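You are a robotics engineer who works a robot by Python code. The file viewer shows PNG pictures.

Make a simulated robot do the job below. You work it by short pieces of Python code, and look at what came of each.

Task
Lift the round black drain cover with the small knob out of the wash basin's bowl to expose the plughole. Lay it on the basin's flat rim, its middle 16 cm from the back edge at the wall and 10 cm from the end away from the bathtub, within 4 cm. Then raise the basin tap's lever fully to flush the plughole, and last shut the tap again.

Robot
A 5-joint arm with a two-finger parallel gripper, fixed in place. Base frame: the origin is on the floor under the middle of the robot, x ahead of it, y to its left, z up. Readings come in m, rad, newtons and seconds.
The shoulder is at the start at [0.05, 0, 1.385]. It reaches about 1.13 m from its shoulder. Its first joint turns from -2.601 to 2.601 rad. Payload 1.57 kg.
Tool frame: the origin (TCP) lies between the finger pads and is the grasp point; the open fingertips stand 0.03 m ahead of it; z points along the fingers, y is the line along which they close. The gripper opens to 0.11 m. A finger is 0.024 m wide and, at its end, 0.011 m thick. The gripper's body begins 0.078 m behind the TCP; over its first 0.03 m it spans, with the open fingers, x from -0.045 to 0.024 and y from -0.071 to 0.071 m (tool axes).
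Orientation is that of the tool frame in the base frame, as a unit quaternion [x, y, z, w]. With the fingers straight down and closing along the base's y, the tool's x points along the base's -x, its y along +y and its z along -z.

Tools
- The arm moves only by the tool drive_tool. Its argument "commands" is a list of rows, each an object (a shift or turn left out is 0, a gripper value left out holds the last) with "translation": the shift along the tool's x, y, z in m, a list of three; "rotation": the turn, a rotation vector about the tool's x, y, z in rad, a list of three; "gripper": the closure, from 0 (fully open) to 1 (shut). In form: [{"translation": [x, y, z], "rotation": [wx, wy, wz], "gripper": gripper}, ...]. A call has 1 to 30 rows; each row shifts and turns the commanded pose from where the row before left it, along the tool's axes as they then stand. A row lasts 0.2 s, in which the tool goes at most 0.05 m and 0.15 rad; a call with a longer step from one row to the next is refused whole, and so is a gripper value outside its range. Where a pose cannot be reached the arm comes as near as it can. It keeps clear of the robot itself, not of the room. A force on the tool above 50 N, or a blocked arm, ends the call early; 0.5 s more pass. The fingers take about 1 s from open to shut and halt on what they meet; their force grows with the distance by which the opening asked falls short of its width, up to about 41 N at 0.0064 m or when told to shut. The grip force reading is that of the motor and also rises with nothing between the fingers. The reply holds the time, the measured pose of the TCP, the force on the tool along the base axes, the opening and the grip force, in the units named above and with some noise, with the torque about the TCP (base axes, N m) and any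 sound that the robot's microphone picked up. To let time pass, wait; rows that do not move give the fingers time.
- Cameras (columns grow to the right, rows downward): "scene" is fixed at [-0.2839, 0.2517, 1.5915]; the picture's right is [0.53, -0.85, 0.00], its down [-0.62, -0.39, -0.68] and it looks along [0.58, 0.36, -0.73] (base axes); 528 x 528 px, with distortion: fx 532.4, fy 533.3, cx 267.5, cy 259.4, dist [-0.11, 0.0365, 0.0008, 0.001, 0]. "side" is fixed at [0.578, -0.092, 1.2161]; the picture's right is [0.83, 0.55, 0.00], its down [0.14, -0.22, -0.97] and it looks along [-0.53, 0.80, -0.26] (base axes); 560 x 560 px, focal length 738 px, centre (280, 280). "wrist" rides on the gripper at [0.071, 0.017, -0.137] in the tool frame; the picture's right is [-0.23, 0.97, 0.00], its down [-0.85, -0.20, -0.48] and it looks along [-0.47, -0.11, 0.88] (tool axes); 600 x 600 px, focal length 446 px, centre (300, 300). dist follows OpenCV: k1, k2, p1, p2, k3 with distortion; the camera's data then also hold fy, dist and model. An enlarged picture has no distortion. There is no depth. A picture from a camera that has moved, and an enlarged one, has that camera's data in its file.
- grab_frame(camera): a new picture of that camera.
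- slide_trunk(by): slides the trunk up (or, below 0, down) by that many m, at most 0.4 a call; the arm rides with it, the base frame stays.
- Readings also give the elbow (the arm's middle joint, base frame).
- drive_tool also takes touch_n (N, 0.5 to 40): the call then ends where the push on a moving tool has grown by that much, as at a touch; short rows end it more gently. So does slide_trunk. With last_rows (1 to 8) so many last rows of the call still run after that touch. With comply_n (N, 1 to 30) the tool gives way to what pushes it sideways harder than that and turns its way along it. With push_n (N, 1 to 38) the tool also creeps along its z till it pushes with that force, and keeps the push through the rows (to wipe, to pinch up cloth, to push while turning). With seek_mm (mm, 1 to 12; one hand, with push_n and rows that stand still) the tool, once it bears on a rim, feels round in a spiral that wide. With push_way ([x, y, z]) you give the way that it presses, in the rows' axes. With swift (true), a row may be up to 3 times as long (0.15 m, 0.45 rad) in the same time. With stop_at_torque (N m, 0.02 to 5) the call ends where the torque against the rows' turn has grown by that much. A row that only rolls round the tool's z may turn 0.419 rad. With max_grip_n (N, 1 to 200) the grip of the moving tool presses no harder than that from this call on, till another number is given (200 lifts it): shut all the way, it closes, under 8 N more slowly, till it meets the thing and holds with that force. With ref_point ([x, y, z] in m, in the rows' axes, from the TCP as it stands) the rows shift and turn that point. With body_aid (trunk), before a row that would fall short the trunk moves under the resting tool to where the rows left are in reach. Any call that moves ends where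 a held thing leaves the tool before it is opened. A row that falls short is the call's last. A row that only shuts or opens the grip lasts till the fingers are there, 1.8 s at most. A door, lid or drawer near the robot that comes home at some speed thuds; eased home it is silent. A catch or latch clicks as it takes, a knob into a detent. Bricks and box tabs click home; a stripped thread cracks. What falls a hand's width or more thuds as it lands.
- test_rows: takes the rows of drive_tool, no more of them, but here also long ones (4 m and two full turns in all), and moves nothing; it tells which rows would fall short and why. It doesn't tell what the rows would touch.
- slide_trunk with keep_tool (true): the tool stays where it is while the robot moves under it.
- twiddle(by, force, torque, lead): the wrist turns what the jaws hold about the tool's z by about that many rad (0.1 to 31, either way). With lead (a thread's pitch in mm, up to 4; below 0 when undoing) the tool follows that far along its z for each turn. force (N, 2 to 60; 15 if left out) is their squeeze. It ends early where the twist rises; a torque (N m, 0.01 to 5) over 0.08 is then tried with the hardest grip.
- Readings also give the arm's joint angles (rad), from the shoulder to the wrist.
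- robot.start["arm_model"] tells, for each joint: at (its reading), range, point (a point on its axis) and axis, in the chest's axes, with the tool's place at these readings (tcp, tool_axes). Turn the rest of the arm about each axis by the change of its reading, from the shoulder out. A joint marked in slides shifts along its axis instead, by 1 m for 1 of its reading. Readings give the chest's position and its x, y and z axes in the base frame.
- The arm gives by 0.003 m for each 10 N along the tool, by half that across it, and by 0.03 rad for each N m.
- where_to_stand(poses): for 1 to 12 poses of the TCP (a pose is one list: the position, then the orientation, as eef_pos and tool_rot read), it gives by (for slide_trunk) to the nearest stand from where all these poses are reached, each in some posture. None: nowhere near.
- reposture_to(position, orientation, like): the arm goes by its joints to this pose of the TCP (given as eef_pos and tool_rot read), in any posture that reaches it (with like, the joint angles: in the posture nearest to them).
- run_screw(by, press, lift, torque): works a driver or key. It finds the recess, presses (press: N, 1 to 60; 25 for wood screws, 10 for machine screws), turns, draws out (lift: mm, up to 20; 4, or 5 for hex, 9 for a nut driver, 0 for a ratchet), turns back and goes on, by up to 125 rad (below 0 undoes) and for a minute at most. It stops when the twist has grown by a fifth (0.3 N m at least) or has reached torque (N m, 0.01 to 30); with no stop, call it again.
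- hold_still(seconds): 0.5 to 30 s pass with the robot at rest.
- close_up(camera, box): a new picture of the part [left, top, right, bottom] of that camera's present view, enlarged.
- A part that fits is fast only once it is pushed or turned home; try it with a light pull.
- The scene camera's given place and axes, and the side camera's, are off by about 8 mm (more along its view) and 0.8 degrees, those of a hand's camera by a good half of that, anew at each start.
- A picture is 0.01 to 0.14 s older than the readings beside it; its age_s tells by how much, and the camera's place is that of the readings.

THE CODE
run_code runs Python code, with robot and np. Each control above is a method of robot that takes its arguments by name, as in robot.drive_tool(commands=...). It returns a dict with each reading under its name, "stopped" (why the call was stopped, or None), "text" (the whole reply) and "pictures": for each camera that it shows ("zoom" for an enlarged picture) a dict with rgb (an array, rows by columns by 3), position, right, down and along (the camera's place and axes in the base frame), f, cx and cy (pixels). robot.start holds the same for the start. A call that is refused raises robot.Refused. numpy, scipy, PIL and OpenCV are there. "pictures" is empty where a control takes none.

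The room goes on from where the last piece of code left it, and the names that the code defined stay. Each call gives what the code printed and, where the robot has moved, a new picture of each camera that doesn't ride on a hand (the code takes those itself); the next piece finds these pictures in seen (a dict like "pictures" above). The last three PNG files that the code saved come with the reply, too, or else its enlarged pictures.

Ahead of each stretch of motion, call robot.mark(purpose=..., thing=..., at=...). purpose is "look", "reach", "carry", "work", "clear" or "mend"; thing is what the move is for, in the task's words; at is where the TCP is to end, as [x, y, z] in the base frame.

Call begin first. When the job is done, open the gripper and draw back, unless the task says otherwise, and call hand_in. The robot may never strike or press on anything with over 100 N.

Request:
begin()

```text
The code runs in /workdir/runs/start0.
time_s: 0.0
eef_pos: [0.0844, 0.5823, 1.1484]
tool_rot: [-0.001, 1.0, 0.0, 0.0]
ft_force: [0.8, -0.2, 0.0]
torque: [-0.01, -0.03, 0.0]
opening: 0.1099
grip_force: 0.0
joint angles: [-1.51, 0.0, 0.0, 0.065, 0.0, -1.571, 1.51]
elbow: [0.0817, 0.4836, 1.387]
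trunk travel left (down, up): [-0.88, 0.09]
chest position: [0.0001, 0.0005, 1.3862]
chest axes: [[1.0, -0.0002, 0.0002], [0.0002, 1.0, -0.0001], [-0.0002, 0.0001, 1.0]]
at 0 s; pictures: scene, side
```

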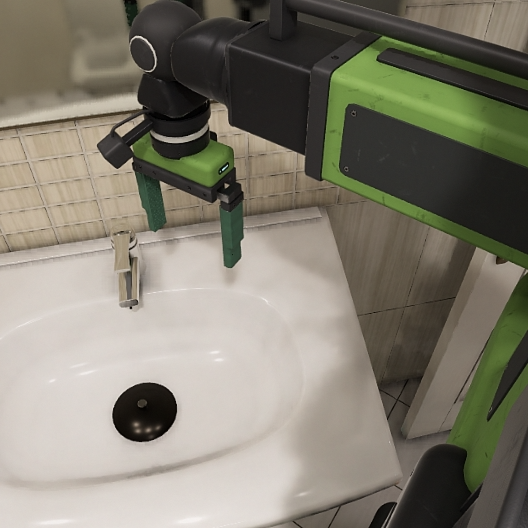

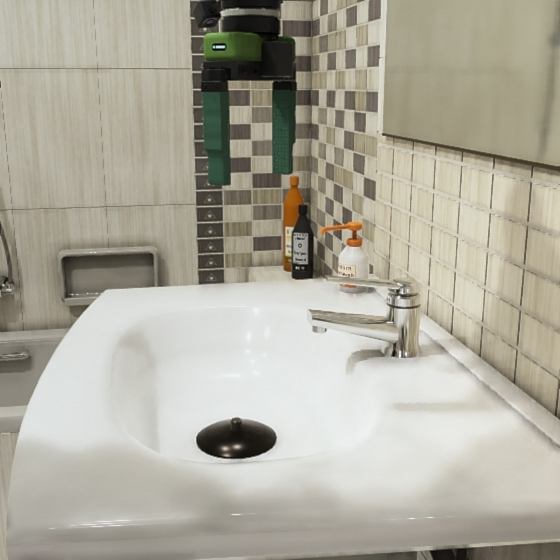

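```python
import json
from PIL import Image
s=robot.start
for k,v in s.items():
    if k!='pictures': print(k, v)
for k,p in s['pictures'].items():
    print(k,{a:b for a,b in p.items() if a!='rgb'})
w=robot.grab_frame(camera='wrist')
print(w['text'])
p=w['pictures']['wrist']; print({a:b for a,b in p.items() if a!='rgb'})
Image.fromarray(p['rgb']).save('wrist0.png')
W0=p
```

```text
stopped None
text time_s: 0.0
eef_pos: [0.0844, 0.5823, 1.1484]
tool_rot: [-0.001, 1.0, 0.0, 0.0]
ft_force: [0.8, -0.2, 0.0]
torque: [-0.01, -0.03, 0.0]
opening: 0.1099
grip_force: 0.0
joint angles: [-1.51, 0.0, 0.0, 0.065, 0.0, -1.571, 1.51]
elbow: [0.0817, 0.4836, 1.387]
trunk travel left (down, up): [-0.88, 0.09]
chest position: [0.0001, 0.0005, 1.3862]
chest axes: [[1.0, -0.0002, 0.0002], [0.0002, 1.0, -0.0001], [-0.0002, 0.0001, 1.0]]
time_s 0.0
eef_pos [0.0844, 0.5823, 1.1484]
tool_rot [-0.001, 1.0, 0.0, 0.0]
ft_force [0.8, -0.2, 0.0]
torque [-0.01, -0.03, 0.0]
opening 0.1099
grip_force 0.0
joint angles [-1.51, 0.0, 0.0, 0.065, 0.0, -1.571, 1.51]
elbow [0.0817, 0.4836, 1.387]
trunk travel left (down, up) [-0.88, 0.09]
chest position [0.0001, 0.0005, 1.3862]
chest axes [[1.0, -0.0002, 0.0002], [0.0002, 1.0, -0.0001], [-0.0002, 0.0001, 1.0]]
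arm_model {'at': [-1.50954, 0.0, 0.0, 0.06458, 0.0, -1.5708, 1.50971], 'range': [[-2.56563, 2.56563], [0.0, 0.0], [0.0, 0.0], [0.0, 0.38397], [-2.86234, 2.86234], [-2.00713, 2.00713], [-3.00197, 3.00197]], 'point': [[0.0503, -0.0001, -0.1099], [0.0503, -0.0001, 0.0001], [0.0748, 0.3992, 0.0002], [0.08, 0.4835, 0.0002], [0.08, 0.4835, 0.0002], [0.0861, 0.5833, 0.0002], [0.0861, 0.5833, -0.0648]], 'axis': [[-0.0002, 0.0001, -1.0], [0.0, 0.0, 0.0], [0.0, 0.0, 0.0], [0.0613, 0.9981, 0.0001], [0.0613, 0.9981, 0.0001], [0.9981, -0.0613, -0.0002], [-0.0002, 0.0, -1.0]], 'slides': [False, False, False, True, False, False, False], 'tcp': [0.0861, 0.5833, -0.2378], 'tool_axes': [[-1.0, 0.0002, 0.0002], [0.0002, 1.0, 0.0], [-0.0002, 0.0, -1.0]]}
scene {'position': array([-0.2839,  0.2517,  1.5915]), 'right': array([ 0.5279, -0.8493,  0.    ]), 'down': array([-0.6197, -0.3852, -0.6838]), 'along': array([ 0.5808,  0.361 , -0.7296]), 'f': 532.4, 'cx': 267.5, 'cy': 259.4, 'fy': 533.3, 'dist': array([-0.11  ,  0.0365,  0.0008,  0.001 ,  0.    ]), 'model': 'radial', 'age_s': 0.102}
wrist {'position': array([0.0133, 0.6008, 1.2848]), 'right': array([ 2.284e-01,  9.735e-01, -3.000e-04]), 'down': array([ 0.8551, -0.2005,  0.4782]), 'along': array([ 0.4655, -0.1094, -0.8783]), 'f': 445.9, 'cx': 300.0, 'cy': 300.0, 'age_s': 0.019}
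side {'position': array([ 0.578 , -0.092 ,  1.2161]), 'right': array([0.8328, 0.5536, 0.    ]), 'down': array([ 0.1431, -0.2153, -0.966 ]), 'along': array([-0.5348,  0.8044, -0.2585]), 'f': 738.5, 'cx': 280.0, 'cy': 280.0, 'age_s': 0.114}
taken
{'position': array([0.0133, 0.6008, 1.2848]), 'right': array([ 2.284e-01,  9.735e-01, -3.000e-04]), 'down': array([ 0.8551, -0.2005,  0.4782]), 'along': array([ 0.4655, -0.1094, -0.8783]), 'f': 445.9, 'cx': 300.0, 'cy': 300.0, 'age_s': 0.019}
at 0 s; pictures: wrist0.png
```

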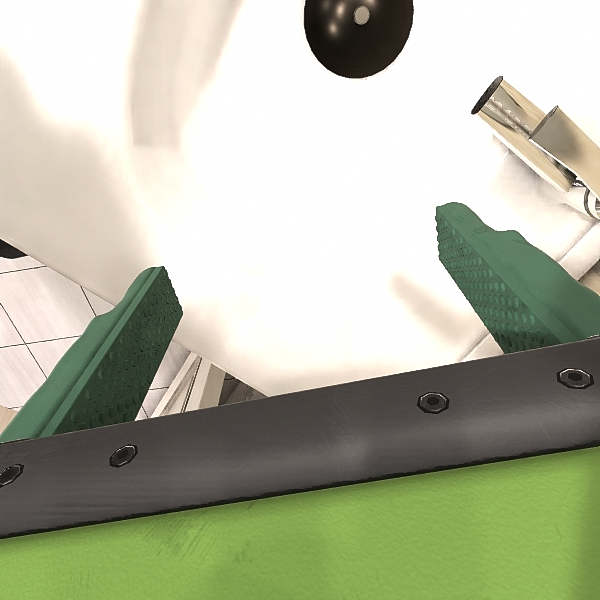

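```python
def zoom(cam,box,name):
    r=robot.close_up(camera=cam,box=box)
    p=r['pictures']['zoom']
    Image.fromarray(p['rgb']).save(name)
    print(name,p['rgb'].shape,{a:b for a,b in p.items() if a!='rgb'})
    return p
Zs_c=zoom('scene',[100,368,190,458],'a.png')
Zd_c=zoom('side',[188,388,284,484],'b.png')
Zw_c=zoom('wrist',[298,0,418,120],'c.png')
```

```text
a.png (528, 528, 3) {'position': array([-0.2839,  0.2517,  1.5915]), 'right': array([ 0.5279, -0.8493,  0.    ]), 'down': array([-0.6197, -0.3852, -0.6838]), 'along': array([ 0.5808,  0.361 , -0.7296]), 'f': 2986.7, 'cx': 965.3, 'cy': -612.4, 'age_s': 0.102}
b.png (560, 560, 3) {'position': array([ 0.578 , -0.092 ,  1.2161]), 'right': array([0.8328, 0.5536, 0.    ]), 'down': array([ 0.1431, -0.2153, -0.966 ]), 'along': array([-0.5348,  0.8044, -0.2585]), 'f': 4308.1, 'cx': 536.7, 'cy': -630.0, 'age_s': 0.114}
c.png (600, 600, 3) {'position': array([0.0133, 0.6008, 1.2848]), 'right': array([ 2.284e-01,  9.735e-01, -3.000e-04]), 'down': array([ 0.8551, -0.2005,  0.4782]), 'along': array([ 0.4655, -0.1094, -0.8783]), 'f': 2229.4, 'cx': 10.0, 'cy': 1500.0, 'age_s': 0.019}
at 0 s; pictures: a.png, b.png, c.png
```

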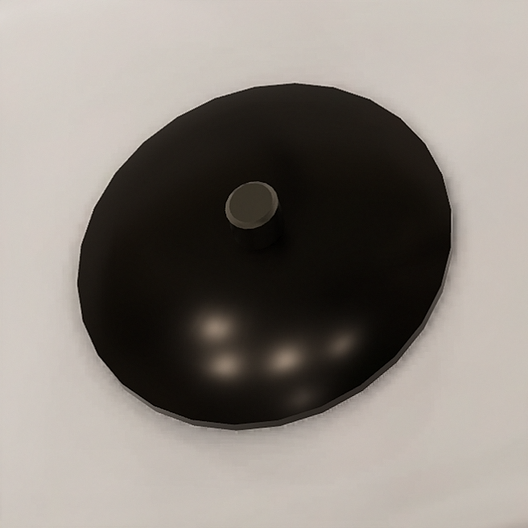

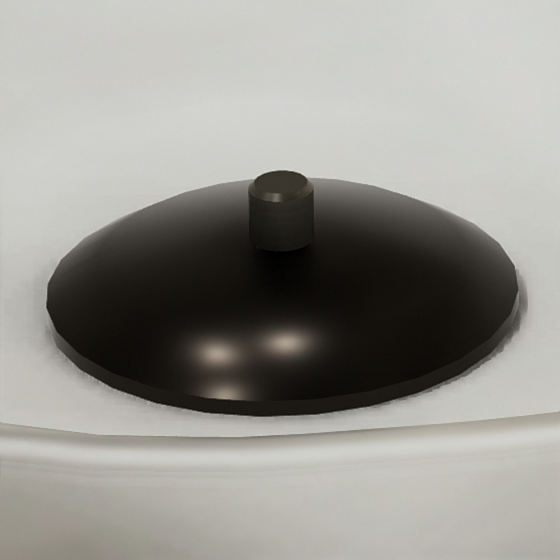

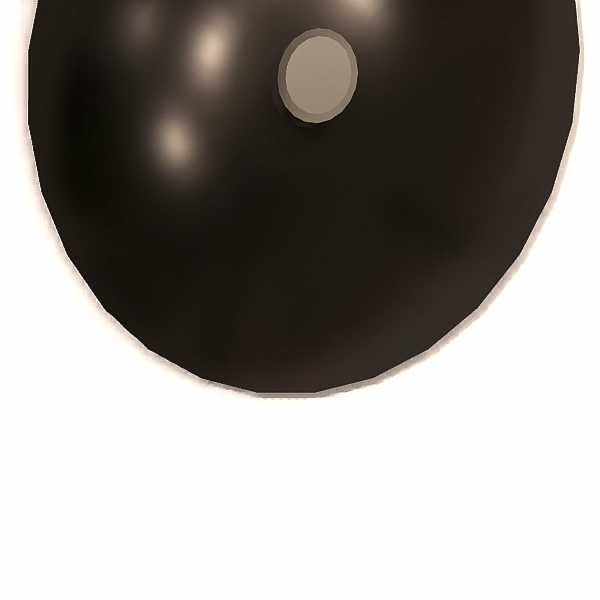

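```python
Zs_t=zoom('scene',[80,222,172,314],'a.png')
Zd_t=zoom('side',[298,250,438,390],'b.png')
Zw_t=zoom('wrist',[440,65,600,225],'c.png')
```

```text
a.png (528, 528, 3) {'position': array([-0.2839,  0.2517,  1.5915]), 'right': array([ 0.5279, -0.8493,  0.    ]), 'down': array([-0.6197, -0.3852, -0.6838]), 'along': array([ 0.5808,  0.361 , -0.7296]), 'f': 2970.2, 'cx': 1062.7, 'cy': 215.4, 'age_s': 0.102}
b.png (560, 560, 3) {'position': array([ 0.578 , -0.092 ,  1.2161]), 'right': array([0.8328, 0.5536, 0.    ]), 'down': array([ 0.1431, -0.2153, -0.966 ]), 'along': array([-0.5348,  0.8044, -0.2585]), 'f': 2954.1, 'cx': -72.0, 'cy': 120.0, 'age_s': 0.114}
c.png (600, 600, 3) {'position': array([0.0133, 0.6008, 1.2848]), 'right': array([ 2.284e-01,  9.735e-01, -3.000e-04]), 'down': array([ 0.8551, -0.2005,  0.4782]), 'along': array([ 0.4655, -0.1094, -0.8783]), 'f': 1672.0, 'cx': -525.0, 'cy': 881.2, 'age_s': 0.019}
at 0 s; pictures: a.png, b.png, c.png
```

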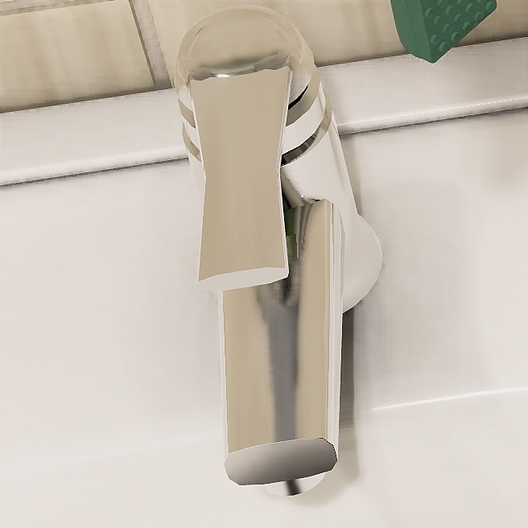

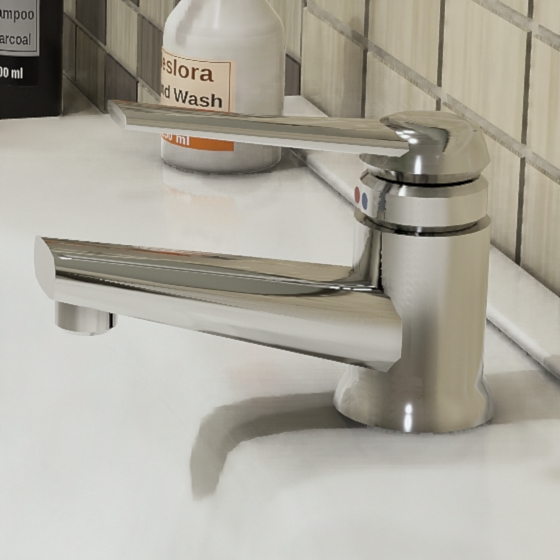

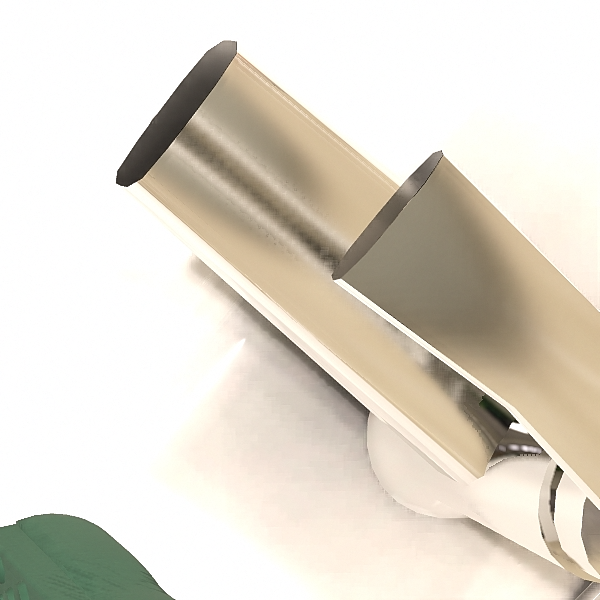

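```python
import cv2
from scipy.spatial.transform import Rotation as Rot
np.set_printoptions(precision=4,suppress=True,linewidth=150)
def ray(p,u,v):
    if 'dist' in p and p.get('dist') is not None:
        K=np.array([[p['f'],0,p['cx']],[0,p.get('fy',p['f']),p['cy']],[0,0,1]])
        x,y=cv2.undistortPoints(np.array([[[u,v]]],float),K,np.array(p['dist']))[0,0]
    else:
        x=(u-p['cx'])/p['f']; y=(v-p['cy'])/p['f']
    d=x*np.array(p['right'])+y*np.array(p['down'])+np.array(p['along'])
    return np.array(p['position']),d/np.linalg.norm(d)
def tri(rs):
    A=np.zeros((3,3));b=np.zeros(3)
    for o,d in rs:
        M=np.eye(3)-np.outer(d,d);A+=M;b+=M@o
    X=np.linalg.solve(A,b)
    return X,[round(float(np.linalg.norm(np.cross(X-o,d))),4) for o,d in rs]
def proj(p,X):
    q=np.array(X)-p['position']; x=q@p['right']/(q@p['along']); y=q@p['down']/(q@p['along'])
    if p.get('dist') is not None:
        k1,k2,p1,p2,k3=p['dist']; r2=x*x+y*y; f=1+k1*r2+k2*r2*r2+k3*r2**3
        x,y=x*f+2*p1*x*y+p2*(r2+2*x*x), y*f+p1*(r2+2*y*y)+2*p2*x*y
    return np.array([p['cx']+p['f']*x,p['cy']+p.get('fy',p['f'])*y])
def onz(p,u,v,z):
    o,d=ray(p,u,v); return o+d*(z-o[2])/d[2]
print('knob',tri([ray(Zs_c,251,203),ray(Zd_c,281,182),ray(Zw_c,320,74)]))
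print('lever tip L',tri([ray(Zs_t,195,284),ray(Zd_t,110,102),ray(Zw_t,442,152)]))
print('lever tip R',tri([ray(Zs_t,287,274),ray(Zd_t,126,122),ray(Zw_t,334,278)]))
print('spout tip',tri([ray(Zs_t,281,462),ray(Zd_t,45,268),ray(Zw_t,177,113)]))
print('dome',tri([ray(Zs_t,245,50),ray(Zd_t,425,118)]))
S=s['pictures']['scene'];D=s['pictures']['side']
Zs_f=zoom('scene',[120,150,260,290],'a.png')
Zd_f=zoom('side',[185,70,315,200],'b.png')
for sy in (-1,1):
    for sx in (-1,1):
      for t in (0,0.011):
        X=np.array(s['eef_pos'])+[sx*0.012,sy*(0.055+t),-0.03]
        print(X,proj(Zs_f,X),proj(Zd_f,X),proj(W0,X))
```

```text
knob (array([-0.0133,  0.6751,  0.7482]), [0.0076, 0.0061, 0.006])
lever tip L (array([0.0778, 0.7689, 0.9525]), [0.0073, 0.0051, 0.0049])
lever tip R (array([0.0955, 0.7495, 0.9524]), [0.0078, 0.005, 0.0051])
spout tip (array([0.0685, 0.7415, 0.8979]), [0.0072, 0.005, 0.0049])
dome (array([0.1642, 0.8375, 0.9429]), [0.0072, 0.0072])
a.png (528, 528, 3) {'position': array([-0.2839,  0.2517,  1.5915]), 'right': array([ 0.5279, -0.8493,  0.    ]), 'down': array([-0.6197, -0.3852, -0.6838]), 'along': array([ 0.5808,  0.361 , -0.7296]), 'f': 1978.4, 'cx': 555.8, 'cy': 412.6, 'age_s': 0.102}
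b.png (560, 560, 3) {'position': array([ 0.578 , -0.092 ,  1.2161]), 'right': array([0.8328, 0.5536, 0.    ]), 'down': array([ 0.1431, -0.2153, -0.966 ]), 'along': array([-0.5348,  0.8044, -0.2585]), 'f': 3181.4, 'cx': 409.2, 'cy': 904.6, 'age_s': 0.114}
[0.0724 0.5273 1.1184] [416.2068 402.1116] [ 95.7183 458.5054] [157.6567 264.909 ]
[0.0724 0.5163 1.1184] [443.8899 414.9912] [ 67.504  463.0754] [132.4871 270.5167]
[0.0964 0.5273 1.1184] [456.7922 358.1203] [171.9861 465.1643] [178.5746 314.387 ]
[0.0964 0.5163 1.1184] [484.1356 370.4644] [144.1769 469.8866] [154.7242 319.3651]
[0.0724 0.6373 1.1184] [156.8678 281.4541] [346.7359 417.847 ] [428.9895 204.4576]
[0.0724 0.6483 1.1184] [132.5632 270.1464] [369.096  414.2252] [458.2548 197.9375]
[0.0964 0.6373 1.1184] [200.2938 242.3245] [418.9477 423.2281] [434.5368 260.9628]
[0.0964 0.6483 1.1184] [176.2237 231.4581] [440.9071 419.4992] [462.0192 255.2267]
at 0 s; pictures: a.png, b.png
```

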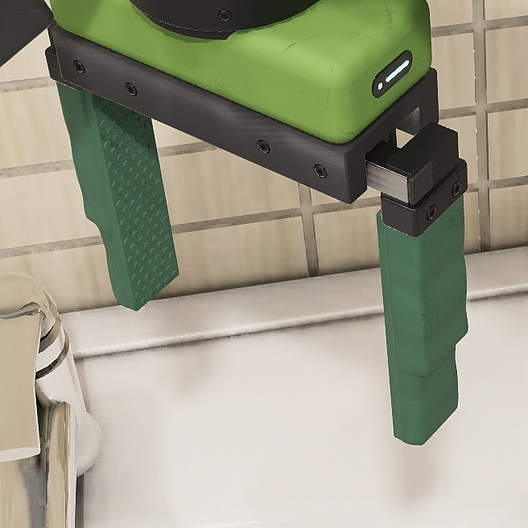

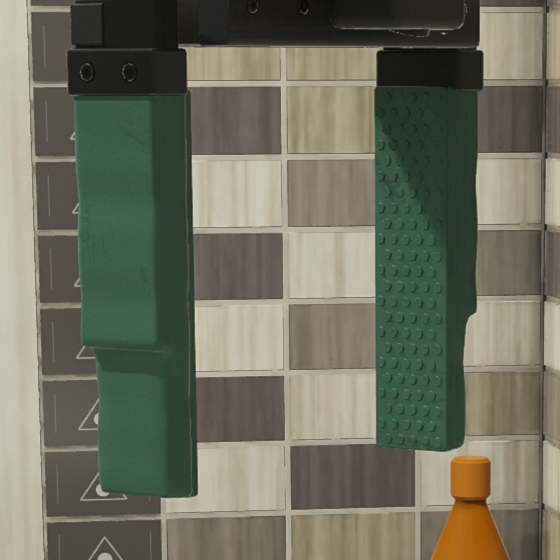

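```python
Zs_b=zoom('scene',[270,180,370,280],'a.png')
Zs_fr=zoom('scene',[330,420,430,520],'b.png')
Zd_b=zoom('side',[400,320,560,480],'c.png')
```

```text
a.png (528, 528, 3) {'position': array([-0.2839,  0.2517,  1.5915]), 'right': array([ 0.5279, -0.8493,  0.    ]), 'down': array([-0.6197, -0.3852, -0.6838]), 'along': array([ 0.5808,  0.361 , -0.7296]), 'f': 2794.2, 'cx': -13.2, 'cy': 419.0, 'age_s': 0.102}
b.png (528, 528, 3) {'position': array([-0.2839,  0.2517,  1.5915]), 'right': array([ 0.5279, -0.8493,  0.    ]), 'down': array([-0.6197, -0.3852, -0.6838]), 'along': array([ 0.5808,  0.361 , -0.7296]), 'f': 2629.3, 'cx': -306.4, 'cy': -800.0, 'age_s': 0.102}
c.png (560, 560, 3) {'position': array([ 0.578 , -0.092 ,  1.2161]), 'right': array([0.8328, 0.5536, 0.    ]), 'down': array([ 0.1431, -0.2153, -0.966 ]), 'along': array([-0.5348,  0.8044, -0.2585]), 'f': 2584.9, 'cx': -420.0, 'cy': -140.0, 'age_s': 0.114}
at 0 s; pictures: a.png, b.png, c.png
```

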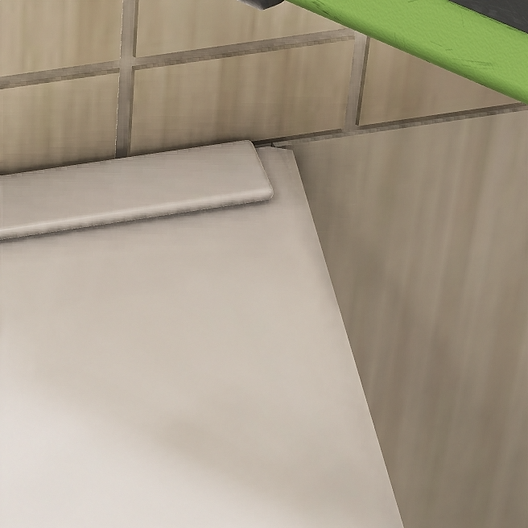

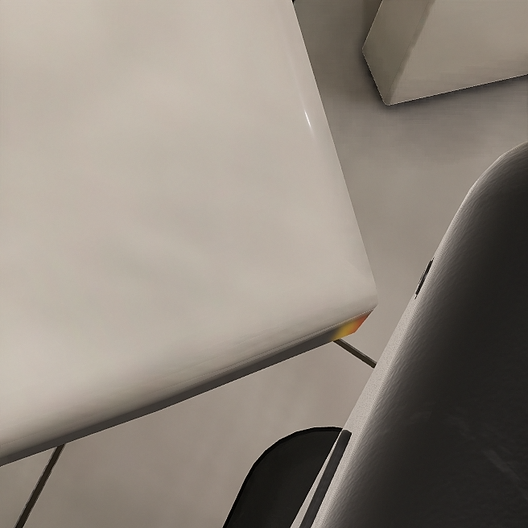

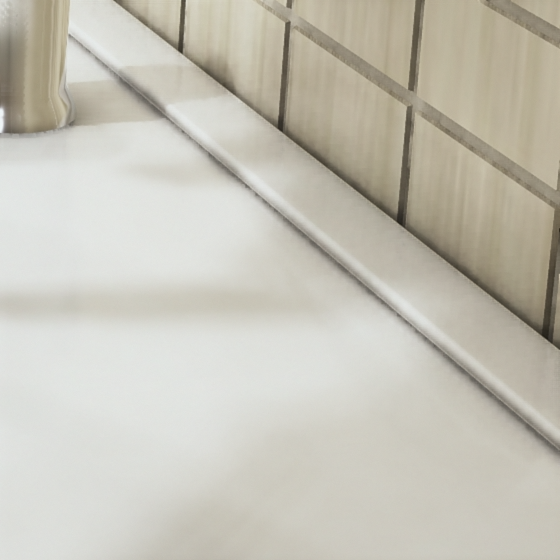

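```python
Zw_f1=zoom('wrist',[110,240,210,340],'a.png')
Zw_f2=zoom('wrist',[410,185,510,285],'b.png')
Zs_all=zoom('scene',[130,190,460,520],'c.png')
for sy in (-1,1):
    for sx in (-1,1):
        X=np.array(s['eef_pos'])+[sx*0.012,sy*(0.055),-0.03]
        print(X,proj(Zw_f1,X),proj(Zw_f2,X))
```

```text
a.png (600, 600, 3) {'position': array([0.0133, 0.6008, 1.2848]), 'right': array([ 0.2284,  0.9735, -0.0003]), 'down': array([ 0.8551, -0.2005,  0.4782]), 'along': array([ 0.4655, -0.1094, -0.8783]), 'f': 2675.3, 'cx': 1140.0, 'cy': 360.0, 'age_s': 0.019}
b.png (600, 600, 3) {'position': array([0.0133, 0.6008, 1.2848]), 'right': array([ 0.2284,  0.9735, -0.0003]), 'down': array([ 0.8551, -0.2005,  0.4782]), 'along': array([ 0.4655, -0.1094, -0.8783]), 'f': 2675.3, 'cx': -660.0, 'cy': 690.0, 'age_s': 0.019}
c.png (528, 528, 3) {'position': array([-0.2839,  0.2517,  1.5915]), 'right': array([ 0.5279, -0.8493,  0.    ]), 'down': array([-0.6197, -0.3852, -0.6838]), 'along': array([ 0.5808,  0.361 , -0.7296]), 'f': 822.6, 'cx': 219.6, 'cy': 109.8, 'age_s': 0.102}
[0.0724 0.5273 1.1184] [285.972 149.462] [-1514.028   479.462]
[0.0964 0.5273 1.1184] [411.4748 446.319 ] [-1388.5252   776.319 ]
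[0.0724 0.6373 1.1184] [1913.9079 -213.2327] [113.9079 116.7673]
[0.0964 0.6373 1.1184] [1947.1907  125.7855] [147.1907 455.7855]
at 0 s; pictures: a.png, b.png, c.png
```

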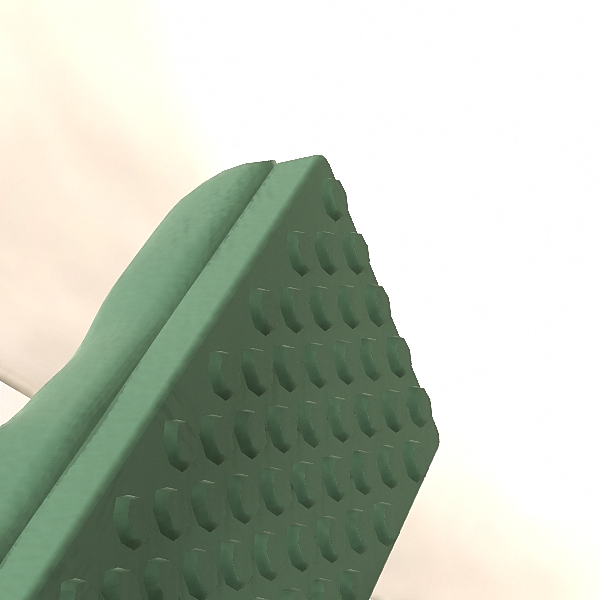

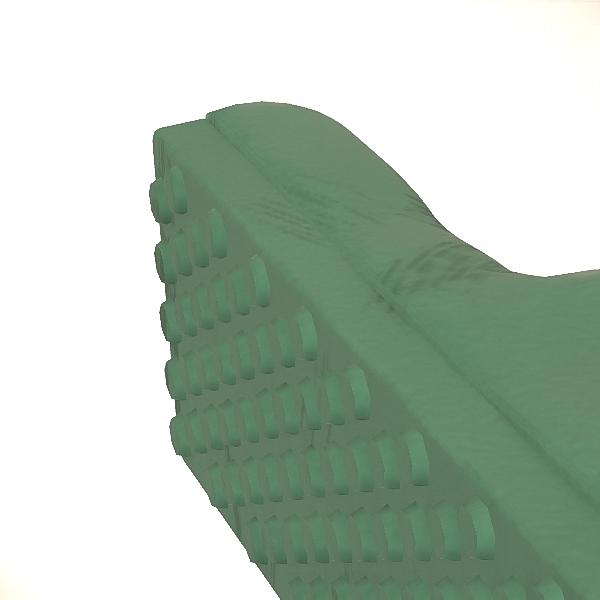

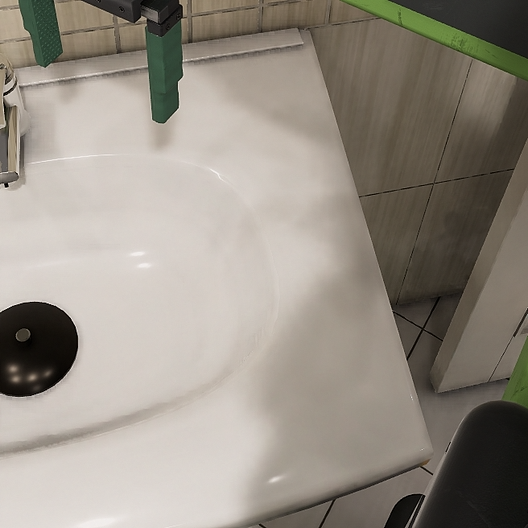

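```python
from scipy.optimize import least_squares
# corrections are in each camera's own axes (so they hold for the wrist at later poses)
def corr(p,c):
    R=np.array([p['right'],p['down'],p['along']]).T
    R2=R@Rot.from_rotvec(c[3:]).as_matrix()
    q=dict(p); q['position']=np.array(p['position'])+R@c[:3]
    q['right'],q['down'],q['along']=R2.T
    return q
T0=np.array([0.0844,0.5828,1.1484])
def fp(sx,sy,t=0.0): return T0+[sx*0.0115,sy*(0.0555+t),-0.03]
known=[('scene',Zs_f,fp(-1,1),(136,311)),('scene',Zs_f,fp(1,1),(178,273)),('scene',Zs_f,fp(-1,-1),(394,436)),
('side',Zd_f,fp(1,-1),(198,495)),('side',Zd_f,fp(-1,1),(376,447)),('side',Zd_f,fp(1,1),(447,451)),
('wrist',Zw_f1,fp(-1,-1),(323,155)),('wrist',Zw_f1,fp(1,-1),(440,443)),('wrist',Zw_f2,fp(-1,1),(154,130)),('wrist',Zw_f2,fp(1,1),(183,458))]
obs={'knob':[('scene',Zs_c,(251,203)),('side',Zd_c,(281,182)),('wrist',Zw_c,(320,74))],
'levL':[('scene',Zs_t,(195,284)),('side',Zd_t,(110,102)),('wrist',Zw_t,(442,152))],
'levR':[('scene',Zs_t,(287,274)),('side',Zd_t,(126,122)),('wrist',Zw_t,(334,278))],
'spout':[('scene',Zs_t,(281,462)),('side',Zd_t,(45,268)),('wrist',Zw_t,(177,113))],
}
cams=['scene','side','wrist']
def bundle():
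    names=list(obs)
    X0=[tri([ray(p,*uv) for _,p,uv in obs[n]])[0] for n in names]
    def res(x):
        C={c:x[6*i:6*i+6] for i,c in enumerate(cams)}
        r=[]
        for c in cams:
            k=0.55 if c=='wrist' else 1
            r+=list(C[c]/(k*np.array([.005,.005,.008,.009,.009,.009])))
        for c,p,X,uv in known:
            o,d=ray(corr(p,C[c]),*uv); r+=list(np.cross(X-o,d)/0.0007)
        for j,n in enumerate(names):
            X=x[18+3*j:21+3*j]
            for c,p,uv in obs[n]:
                o,d=ray(corr(p,C[c]),*uv); r+=list(np.cross(X-o,d)/0.0008)
        return np.array(r)
    so=least_squares(res,np.r_[np.zeros(18),np.ravel(X0)])
    cov=np.linalg.inv(so.jac.T@so.jac); sd=np.sqrt(np.diag(cov))
    C={c:so.x[6*i:6*i+6] for i,c in enumerate(cams)}
    P={n:so.x[18+3*j:21+3*j] for j,n in enumerate(names)}
    print('cost',so.cost)
    for c in cams: print(c,C[c])
    for j,n in enumerate(names): print(n,P[n],sd[18+3*j:21+3*j])
    return C,P
C,P=bundle()
cs=lambda p:corr(p,C['scene']); cd=lambda p:corr(p,C['side']); cw=lambda p:corr(p,C['wrist'])
print('dome',tri([ray(cs(Zs_t),245,50),ray(cd(Zd_t),425,118)]))
print('base',tri([ray(cs(Zs_t),310,255),ray(cd(Zd_t),414,405)]))
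for z in (0.82,0.83,0.84,0.85):
    print(z,'corner back',onz(cs(Zs_b),294,150,z),'front',onz(cs(Zs_fr),377,305,z))
    print('  ledge scene',onz(cs(Zs_b),270,201,z),onz(cs(Zs_b),0,241,z),onz(cs(Zs_t),0,188,z))
    print('  ledge side',onz(cd(Zd_b),560,452,z),onz(cd(Zd_b),70,36,z))
    print('  end wrist',onz(cw(W0),30,257,z),onz(cw(W0),268,395,z))
```

```text
cost 4.328633485903518
scene [ 0.0041 -0.005  -0.0009  0.0097  0.0047 -0.0046]
side [-0.0016 -0.0029  0.0007  0.0057 -0.0066  0.0003]
wrist [-0.0017 -0.0001 -0.0016  0.0005 -0.0009 -0.0013]
knob [-0.0103  0.6663  0.7662] [0.0014 0.0017 0.0029]
levL [0.0776 0.7579 0.9677] [0.0009 0.0014 0.0015]
levR [0.095  0.7395 0.9671] [0.0009 0.0013 0.0014]
spout [0.0689 0.7314 0.9137] [0.001  0.0014 0.0018]
dome (array([0.1652, 0.8222, 0.9597]), [0.0015, 0.0015])
base (array([0.1685, 0.8213, 0.8581]), [0.002, 0.002])
0.82 corner back [0.556  0.6099 0.82  ] front [0.0807 0.2329 0.82  ]
  ledge scene [0.522  0.6034 0.82  ] [0.4413 0.6854 0.82  ] [0.1588 0.9705 0.82  ]
  ledge side [0.4126 0.7181 0.82  ] [0.1084 1.024  0.82  ]
  end wrist [0.1355 0.2559 0.82  ] [0.3907 0.4658 0.82  ]
0.83 corner back [0.5453 0.6053 0.83  ] front [0.0761 0.2331 0.83  ]
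  ledge scene [0.5117 0.5988 0.83  ] [0.432  0.6797 0.83  ] [0.1531 0.9612 0.83  ]
  ledge side [0.4167 0.6978 0.83  ] [0.1201 0.996  0.83  ]
  end wrist [0.1328 0.2633 0.83  ] [0.3826 0.4687 0.83  ]
0.84 corner back [0.5345 0.6006 0.84  ] front [0.0714 0.2333 0.84  ]
  ledge scene [0.5013 0.5943 0.84  ] [0.4227 0.6741 0.84  ] [0.1475 0.952  0.84  ]
  ledge side [0.4208 0.6774 0.84  ] [0.1318 0.968  0.84  ]
  end wrist [0.1302 0.2707 0.84  ] [0.3744 0.4716 0.84  ]
0.85 corner back [0.5237 0.596  0.85  ] front [0.0668 0.2335 0.85  ]
  ledge scene [0.491  0.5897 0.85  ] [0.4134 0.6685 0.85  ] [0.1418 0.9427 0.85  ]
  ledge side [0.4249 0.6571 0.85  ] [0.1436 0.9401 0.85  ]
  end wrist [0.1275 0.278  0.85  ] [0.3663 0.4744 0.85  ]
at 0 s; pictures: none, as the robot has not moved
```

```python
zr=0.85
a=onz(cs(Zs_b),270,201,zr); b=onz(cs(Zs_t),0,188,zr)
U=(a-b)/np.linalg.norm(a-b); N=np.array([U[1],-U[0],0]);  N*=np.sign(-N[0])
corner=onz(cs(Zs_b),294,148,zr); front=onz(cs(Zs_fr),377,305,zr)
print(U,N,corner)
def un(X): return np.array([(X-corner)@U,(X-corner)@N,X[2]])
def fr(u,n,z): 
    X=corner+u*U+n*N; X[2]=z; return X
print('front',un(front),'wall top ledge',un(onz(cs(Zs_b),250,141,zr+0.008)),un(onz(cd(Zd_b),560,350,zr+0.008)))
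for n in P: print(n,un(P[n]))
print('dome',un(np.array([0.1652,0.8222,0.9597])))
def ortho(p,z,ur=(-0.65,0.05),nr=(-0.05,0.65),res=0.001):
    uu,nn=np.meshgrid(np.arange(*ur,res),np.arange(*nr,res))
    X=corner+uu[...,None]*U+nn[...,None]*N; X[...,2]=z
    m=proj(p,X.reshape(-1,3)).reshape(2,*uu.shape).astype(np.float32)
    return cv2.remap(p['rgb'],m[0],m[1],cv2.INTER_LINEAR)
im=ortho(cs(S),zr).copy()
im=np.clip((im.astype(float)-150)*3,0,255).astype(np.uint8)
cv2.circle(im,(int((-0.108+0.65)*1000),int((0.16+0.05)*1000)),58,(255,0,0),1)
Image.fromarray(im).save('a.png')
# cover shape
k=P['knob']
pts_s=[(294,84),(420,135),(451,230),(370,375),(237,424),(122,383),(78,280),(115,175),(200,105)]
pts_d=[(47,300),(519,280),(260,402),(150,388),(420,377),(490,335),(80,350)]
pts_w=[(29,80),(580,45),(290,393),(148,348),(480,314),(552,195),(42,190)]
def r(x):
    o=[]
    for p,pp in((cs(Zs_c),pts_s),(cd(Zd_c),pts_d),(cw(Zw_c),pts_w)):
        for uv in pp: o.append(np.linalg.norm(onz(p,*uv,x[2])[:2]-x[:2])-x[3])
    return o
so=least_squares(r,[k[0],k[1],0.74,0.055]); print(so.x,np.round(so.fun,4))
dist=(k-cd(Zd_c)['position'])@cd(Zd_c)['along']
print('knob dia',66/Zd_c['f']*dist)
for dz in (0,0.002,0.01,0.012,0.014,0.016): print(dz,proj(cd(Zd_c),k-[0,0,dz]+0.0079*np.array([0.61,-0.79,0])))
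```

```text
[ 0.7033 -0.7109 -0.    ] [-0.7109 -0.7033  0.    ] [0.5248 0.5966 0.85  ]
front [-0.0641  0.5809  0.85  ] wall top ledge [-0.0195  0.0008  0.858 ] [-0.1621  0.0001  0.858 ]
knob [-0.4259  0.3314  0.7662]
levL [-0.4292  0.2044  0.9677]
levR [-0.4039  0.2051  0.9671]
spout [-0.4165  0.2293  0.9137]
dome [-0.4133  0.097   0.9597]
[-0.01    0.6663  0.7385  0.0572] [-0.0002  0.0005 -0.0003 -0.0006  0.0002  0.0003  0.0001 -0.0001  0.0001  0.0001 -0.0002  0.0004  0.0009 -0.0002 -0.0012 -0.0008 -0.0001 -0.0003
 -0.0001  0.0002  0.0012  0.      0.0001]
knob dia 0.015925935298604945
0 [281.5445 196.318 ]
0.002 [281.6864 203.9867]
0.01 [282.2525 234.5865]
0.012 [282.3937 242.2178]
0.014 [282.5348 249.8416]
0.016 [282.6757 257.4579]
at 0 s; pictures: a.png
```

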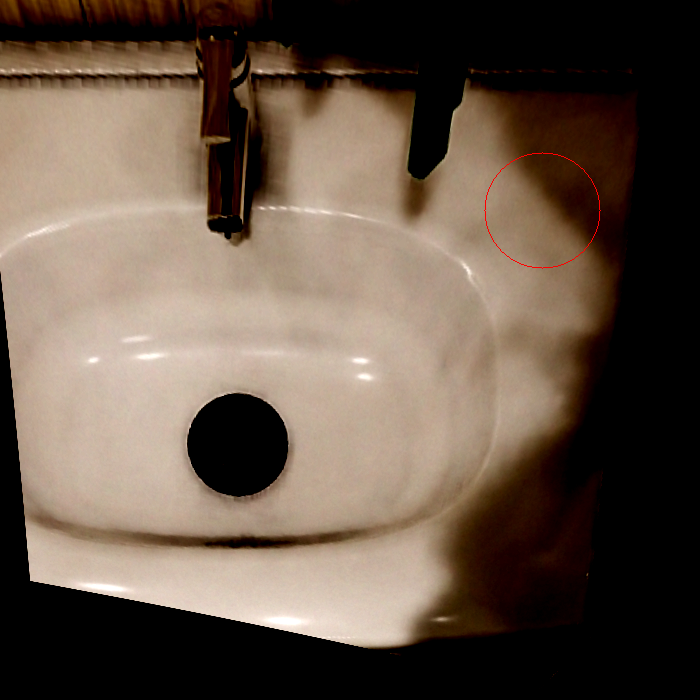

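```python
for d in (0.02,0.05,0.1,0.3):
    print(d,robot.test_rows(commands=[{'translation':[0,0,d]}])['text'])
def frame(xdir,zdir=(0,0,-1)):
    z=np.array(zdir,float);z/=np.linalg.norm(z)
    x=np.array(xdir,float);x-=z*(x@z);x/=np.linalg.norm(x)
    return Rot.from_matrix(np.array([x,np.cross(z,x),z]).T)
Rg=frame(N)
tgt=fr(-0.108,0.16,0.85); print(tgt)
for pos in ([*k[:2],0.783],[*tgt[:2],0.9],list(fr(-0.4165,0.19,0.985))):
    print(pos,robot.where_to_stand(poses=[[*map(float,pos),*map(float,Rg.as_quat())]])['text'])
```

```text
0.02 would fall short: row 1 (row 1: the arm can't take that pose from this posture; short by 0.02 m and 0.0 rad; no clear posture reaches the last pose from here; with body_aid the robot looks for a place from which the rows are in reach)
0.05 would fall short: row 1 (row 1: the arm can't take that pose from this posture; short by 0.049 m and 0.0 rad; the last pose is in reach with the trunk moved by -0.05 m; with body_aid the robot looks for a place from which the rows are in reach)
0.1 would fall short: row 1 (row 1: the arm can't take that pose from this posture; short by 0.099 m and 0.0 rad; the last pose is in reach with the trunk moved by -0.1 m; with body_aid the robot looks for a place from which the rows are in reach)
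0.3 would fall short: row 1 (row 1: the arm can't take that pose from this posture; short by 0.299 m and 0.0 rad; the last pose is in reach with the trunk moved by -0.3 m; with body_aid the robot looks for a place from which the rows are in reach)
[0.3351 0.5608 0.85  ]
[np.float64(-0.010326250554392622), np.float64(0.6663054612672915), 0.783] by: None
[np.float64(0.33512756114331493), np.float64(0.5608220516251325), 0.9] by: None
[np.float64(0.09683088104743473), np.float64(0.7590313911005513), np.float64(0.985)] by: None
at 0 s; pictures: scene, side
```

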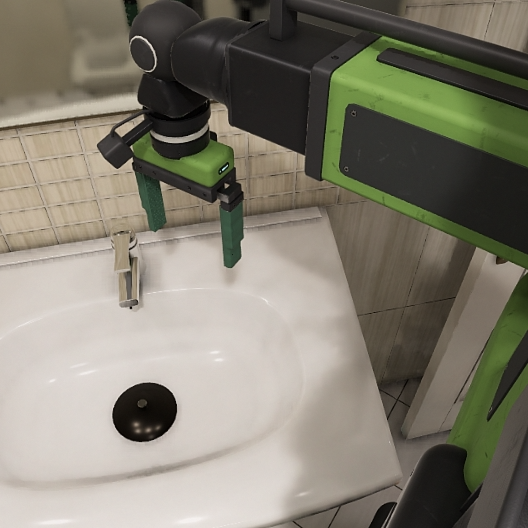

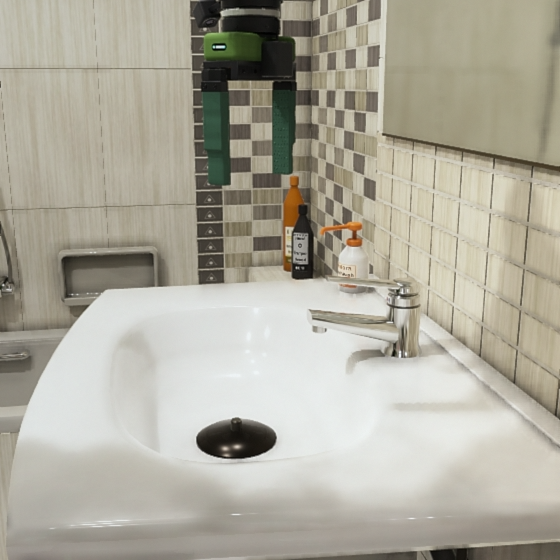

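```python
from scipy.spatial.transform import Slerp
last=dict(s)
def keep(r,show=True):
    global last
    last=r
    if show: print(r['text'])
    return r
def cur(): return np.array(last['eef_pos']),Rot.from_quat(last['tool_rot'])
def rows_from(poses,p0=None,R0=None):
    if p0 is None: p0,R0=cur()
    out=[]
    for p,R,g in poses:
        row={'translation':[float(v) for v in R0.inv().apply(p-p0)],'rotation':[float(v) for v in (R0.inv()*R).as_rotvec()]}
        if g is not None: row['gripper']=float(g)
        out.append(row); p0,R0=p,R
    return out
G=lambda w:1-w/0.11
ease=lambda t:t*t*(3-2*t)
p0,R0=cur()
p1=np.array([k[0],k[1],p0[2]]); sl=Slerp([0,1],Rot.concatenate([R0,Rg]))
ts=[ease(t) for t in np.linspace(0,1,10)[1:]]
rows=rows_from([(p0+(p1-p0)*t,sl(t),G(0.11-0.068*t)) for t in ts])
print(robot.test_rows(commands=rows)['text'])
robot.mark(purpose='reach',thing='drain cover',at=[float(k[0]),float(k[1]),0.784])
keep(robot.drive_tool(commands=rows))
W1=robot.grab_frame(camera='wrist')['pictures']['wrist']; Image.fromarray(W1['rgb']).save('a.png')
c=proj(cw(W1),k); print(c)
Zw1=zoom('wrist',[int(c[0])-70,int(c[1])-70,int(c[0])+70,int(c[1])+70],'b.png')
keep(robot.slide_trunk(by=-0.31))
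W2=robot.grab_frame(camera='wrist')['pictures']['wrist']; Image.fromarray(W2['rgb']).save('c.png')
```

```text
every row is in reach
time_s: 2.5
eef_pos: [-0.009, 0.666, 1.1476]
tool_rot: [-0.379, 0.925, -0.001, 0.001]
ft_force: [-0.2, -0.5, 0.2]
torque: [0.03, 0.02, 0.04]
opening: 0.0409
grip_force: 0.0
joint angles: [-1.658, 0.0, 0.0, 0.15, -0.002, -1.574, 0.88]
elbow: [-0.0012, 0.5665, 1.3851]
joints allow a turn about the tool's z of: [2.094, -3.84]
trunk travel left (down, up): [-0.88, 0.09]
chest position: [0.0001, 0.0005, 1.3862]
chest axes: [[1.0, -0.0002, 0.0002], [0.0002, 1.0, -0.0001], [-0.0002, 0.0001, 1.0]]
[301.9998 131.046 ]
b.png (600, 600, 3) {'position': array([-0.0712,  0.6304,  1.2848]), 'right': array([-0.5224,  0.8527, -0.002 ]), 'down': array([0.748 , 0.4595, 0.4789]), 'along': array([ 0.4094,  0.2488, -0.8779]), 'f': 1910.9, 'cx': 295.7, 'cy': 1024.3, 'age_s': 0.035}
time_s: 6.5
eef_pos: [-0.0066, 0.6664, 0.8372]
tool_rot: [-0.379, 0.926, -0.001, 0.001]
ft_force: [-0.1, -0.7, -0.8]
torque: [0.01, 0.0, 0.0]
opening: 0.0409
grip_force: 0.1
joint angles: [-1.658, 0.0, 0.0, 0.15, 0.0, -1.573, 0.88]
elbow: [0.0018, 0.5694, 1.0733]
trunk travel left (down, up): [-0.57, 0.4]
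chest position: [-0.0009, 0.0, 1.0749]
chest axes: [[1.0, -0.0002, 0.0003], [0.0002, 1.0, -0.0001], [-0.0003, 0.0001, 1.0]]
at 6 s; pictures: scene, side, a.png, b.png, c.png
```

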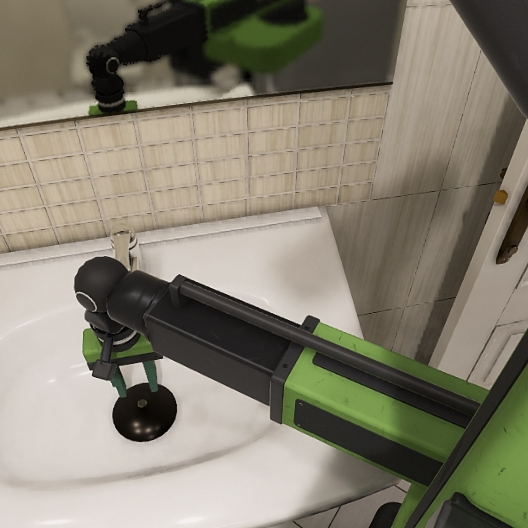

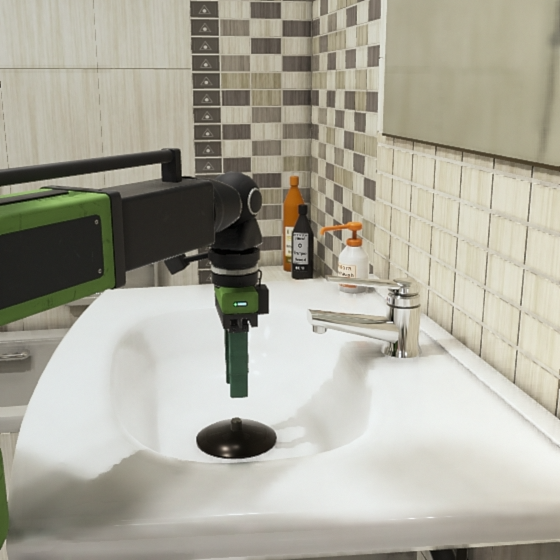

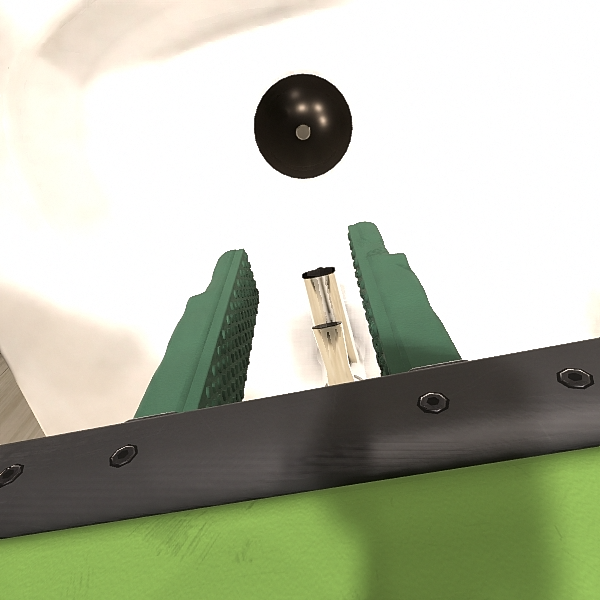

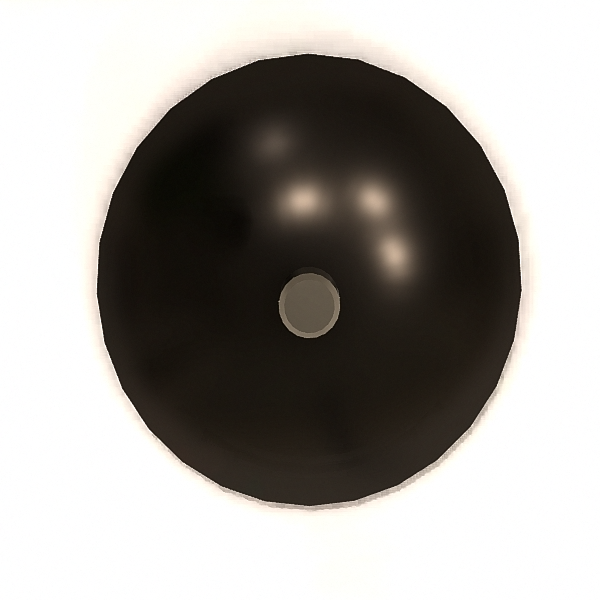

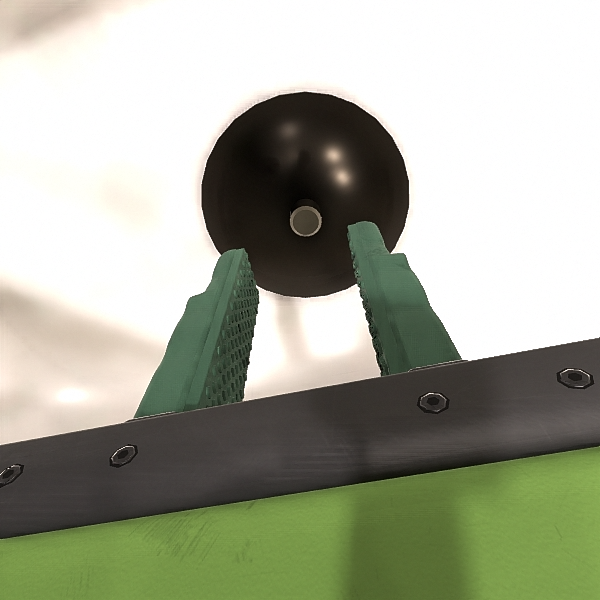

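```python
Zw2=zoom('wrist',[235,180,385,330],'a.png')
Zd2=zoom('side',[188,365,288,465],'b.png')
Zs2=zoom('scene',[95,355,185,445],'c.png')
print(W2['position'],W1['position'])
p,R=cur()
for sx in (-1,1):
    for sy in (-1,1):
        X=p+R.apply([sx*0.0115,sy*0.021,0.03]); print(sx,sy,proj(cw(Zw2),X),proj(cd(Zd2),X),proj(cs(Zs2),X))
print('knob',proj(cw(Zw2),k),proj(cd(Zd2),k),proj(cs(Zs2),k))
```

```text
a.png (600, 600, 3) {'position': array([-0.071 ,  0.6299,  0.9735]), 'right': array([-0.5195,  0.8545, -0.0023]), 'down': array([0.7498, 0.4571, 0.4784]), 'along': array([ 0.4099,  0.2467, -0.8782]), 'f': 1783.5, 'cx': 260.0, 'cy': 480.0, 'age_s': 0.036}
b.png (560, 560, 3) {'position': array([ 0.578 , -0.092 ,  1.2161]), 'right': array([0.8328, 0.5536, 0.    ]), 'down': array([ 0.1431, -0.2153, -0.966 ]), 'along': array([-0.5348,  0.8044, -0.2585]), 'f': 4135.8, 'cx': 515.2, 'cy': -476.0, 'age_s': 0.098}
c.png (528, 528, 3) {'position': array([-0.2839,  0.2517,  1.5915]), 'right': array([ 0.5279, -0.8493,  0.    ]), 'down': array([-0.6197, -0.3852, -0.6838]), 'along': array([ 0.5808,  0.361 , -0.7296]), 'f': 2994.9, 'cx': 995.1, 'cy': -540.0, 'age_s': 0.086}
[-0.071   0.6299  0.9735] [-0.0712  0.6304  1.2848]
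-1 -1 [ 92.3165 477.323 ] [337.4532 185.2821] [333.4958 151.086 ]
-1 1 [480.161  396.8167] [313.9418 119.3741] [190.0353 178.2509]
1 -1 [ 30.4319 282.065 ] [243.6966 192.6106] [339.0324 218.869 ]
1 1 [440.2281 191.5228] [223.6804 126.1668] [193.0631 247.0208]
knob [276.2055 178.0962] [270.0206 303.5434] [278.8605 277.3922]
at 6 s; pictures: a.png, b.png, c.png
```

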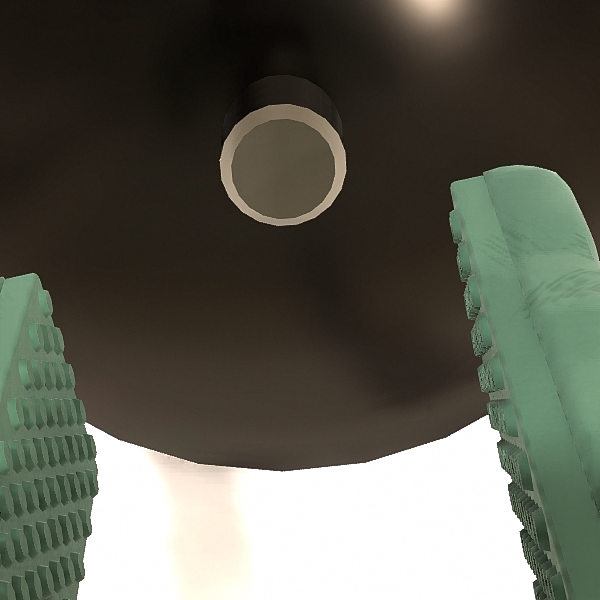

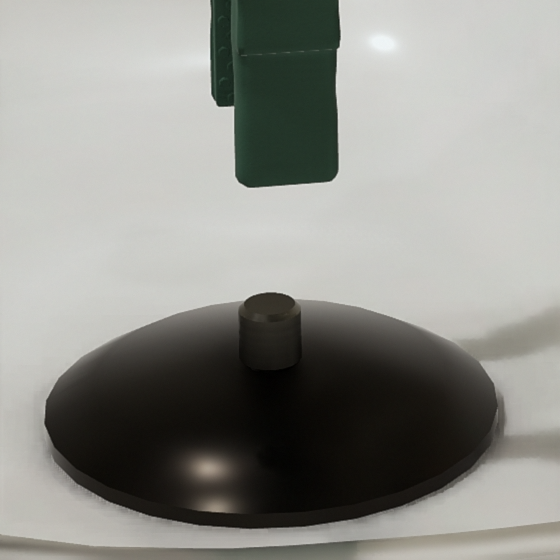

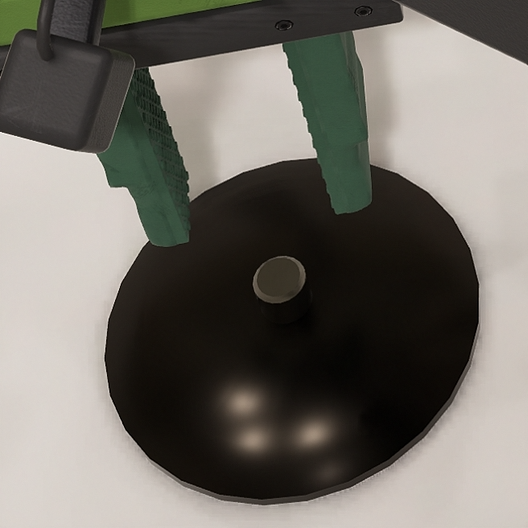

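```python
T2=np.array([-0.0083,0.6665,0.8372]); R2=Rot.from_quat([-0.379,0.9255,-0.001,0.001])
f2=lambda sx,sy,t=0:T2+R2.apply([sx*0.0115,sy*(0.021+t),0.03])
known+=[('side',Zd2,f2(1,1),(216,107)),('side',Zd2,f2(0,-1,0.0105),(290,184)),
 ('scene',Zs2,f2(1,1),(188,243)),('scene',Zs2,f2(1,-1),(334,214)),
 ('wrist',Zw2,f2(1,-1),(36,273)),('wrist',Zw2,f2(1,1),(450,182)),('wrist',Zw2,f2(-1,-1),(97,470))]
obs['knob']+=[('wrist',Zw1,(309,306)),('wrist',Zw2,(283,168)),('side',Zd2,(270,303)),('scene',Zs2,(279,277))]
C,P=bundle(); k=P['knob']
print(R2.inv().apply(k-T2))
print(tri([ray(cw(Zw2),283,168),ray(cd(Zd2),270,303)]),tri([ray(cw(Zw2),283,168),ray(cw(Zw1),309,306)]))
```

```text
cost 9.641825292547267
scene [ 0.0038 -0.007  -0.0061  0.0065  0.0063 -0.0057]
side [-0.0003 -0.0056 -0.0101  0.0005 -0.0072 -0.0039]
wrist [-0.0014  0.     -0.0014  0.0025 -0.0018  0.0003]
knob [-0.0105  0.6676  0.7602] [0.0005 0.0006 0.0009]
levL [0.0781 0.7594 0.9651] [0.0007 0.001  0.001 ]
levR [0.0955 0.7408 0.9646] [0.0007 0.0009 0.0009]
spout [0.0693 0.7328 0.9103] [0.0006 0.0009 0.001 ]
[0.0009 0.0025 0.077 ]
(array([-0.0105,  0.6674,  0.7603]), [0.0, 0.0]) (array([-0.0091,  0.6685,  0.755 ]), [0.0002, 0.0002])
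at 6 s; pictures: none, as the robot has not moved
```

```python
robot.mark(purpose='reach',thing='drain cover',at=[float(k[0]),float(k[1]),0.778])
r=keep(robot.slide_trunk(by=-0.0595,touch_n=4))
print(r['stopped'])
Z=zoom('side',[188,375,288,475],'a.png')
Z=zoom('wrist',[225,190,385,350],'b.png')
```

```text
time_s: 10.6
eef_pos: [-0.0084, 0.6675, 0.7778]
tool_rot: [-0.379, 0.926, -0.002, 0.001]
ft_force: [0.4, 0.2, -1.0]
torque: [0.02, 0.0, 0.01]
opening: 0.0409
grip_force: 0.1
joint angles: [-1.658, 0.0, 0.0, 0.15, -0.002, -1.573, 0.881]
elbow: [0.0004, 0.5712, 1.0152]
trunk travel left (down, up): [-0.511, 0.459]
chest position: [0.0001, -0.0, 1.0166]
chest axes: [[1.0, -0.0001, 0.0003], [0.0001, 1.0, -0.0001], [-0.0003, 0.0001, 1.0]]
None
a.png (560, 560, 3) {'position': array([ 0.578 , -0.092 ,  1.2161]), 'right': array([0.8328, 0.5536, 0.    ]), 'down': array([ 0.1431, -0.2153, -0.966 ]), 'along': array([-0.5348,  0.8044, -0.2585]), 'f': 4135.8, 'cx': 515.2, 'cy': -532.0, 'age_s': 0.068}
b.png (600, 600, 3) {'position': array([-0.0727,  0.6311,  0.916 ]), 'right': array([-0.5211,  0.8535, -0.0017]), 'down': array([0.7489, 0.4582, 0.4789]), 'along': array([ 0.4094,  0.2483, -0.8779]), 'f': 1672.0, 'cx': 281.2, 'cy': 412.5, 'age_s': 0.039}
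at 11 s; pictures: scene, side, a.png, b.png
```

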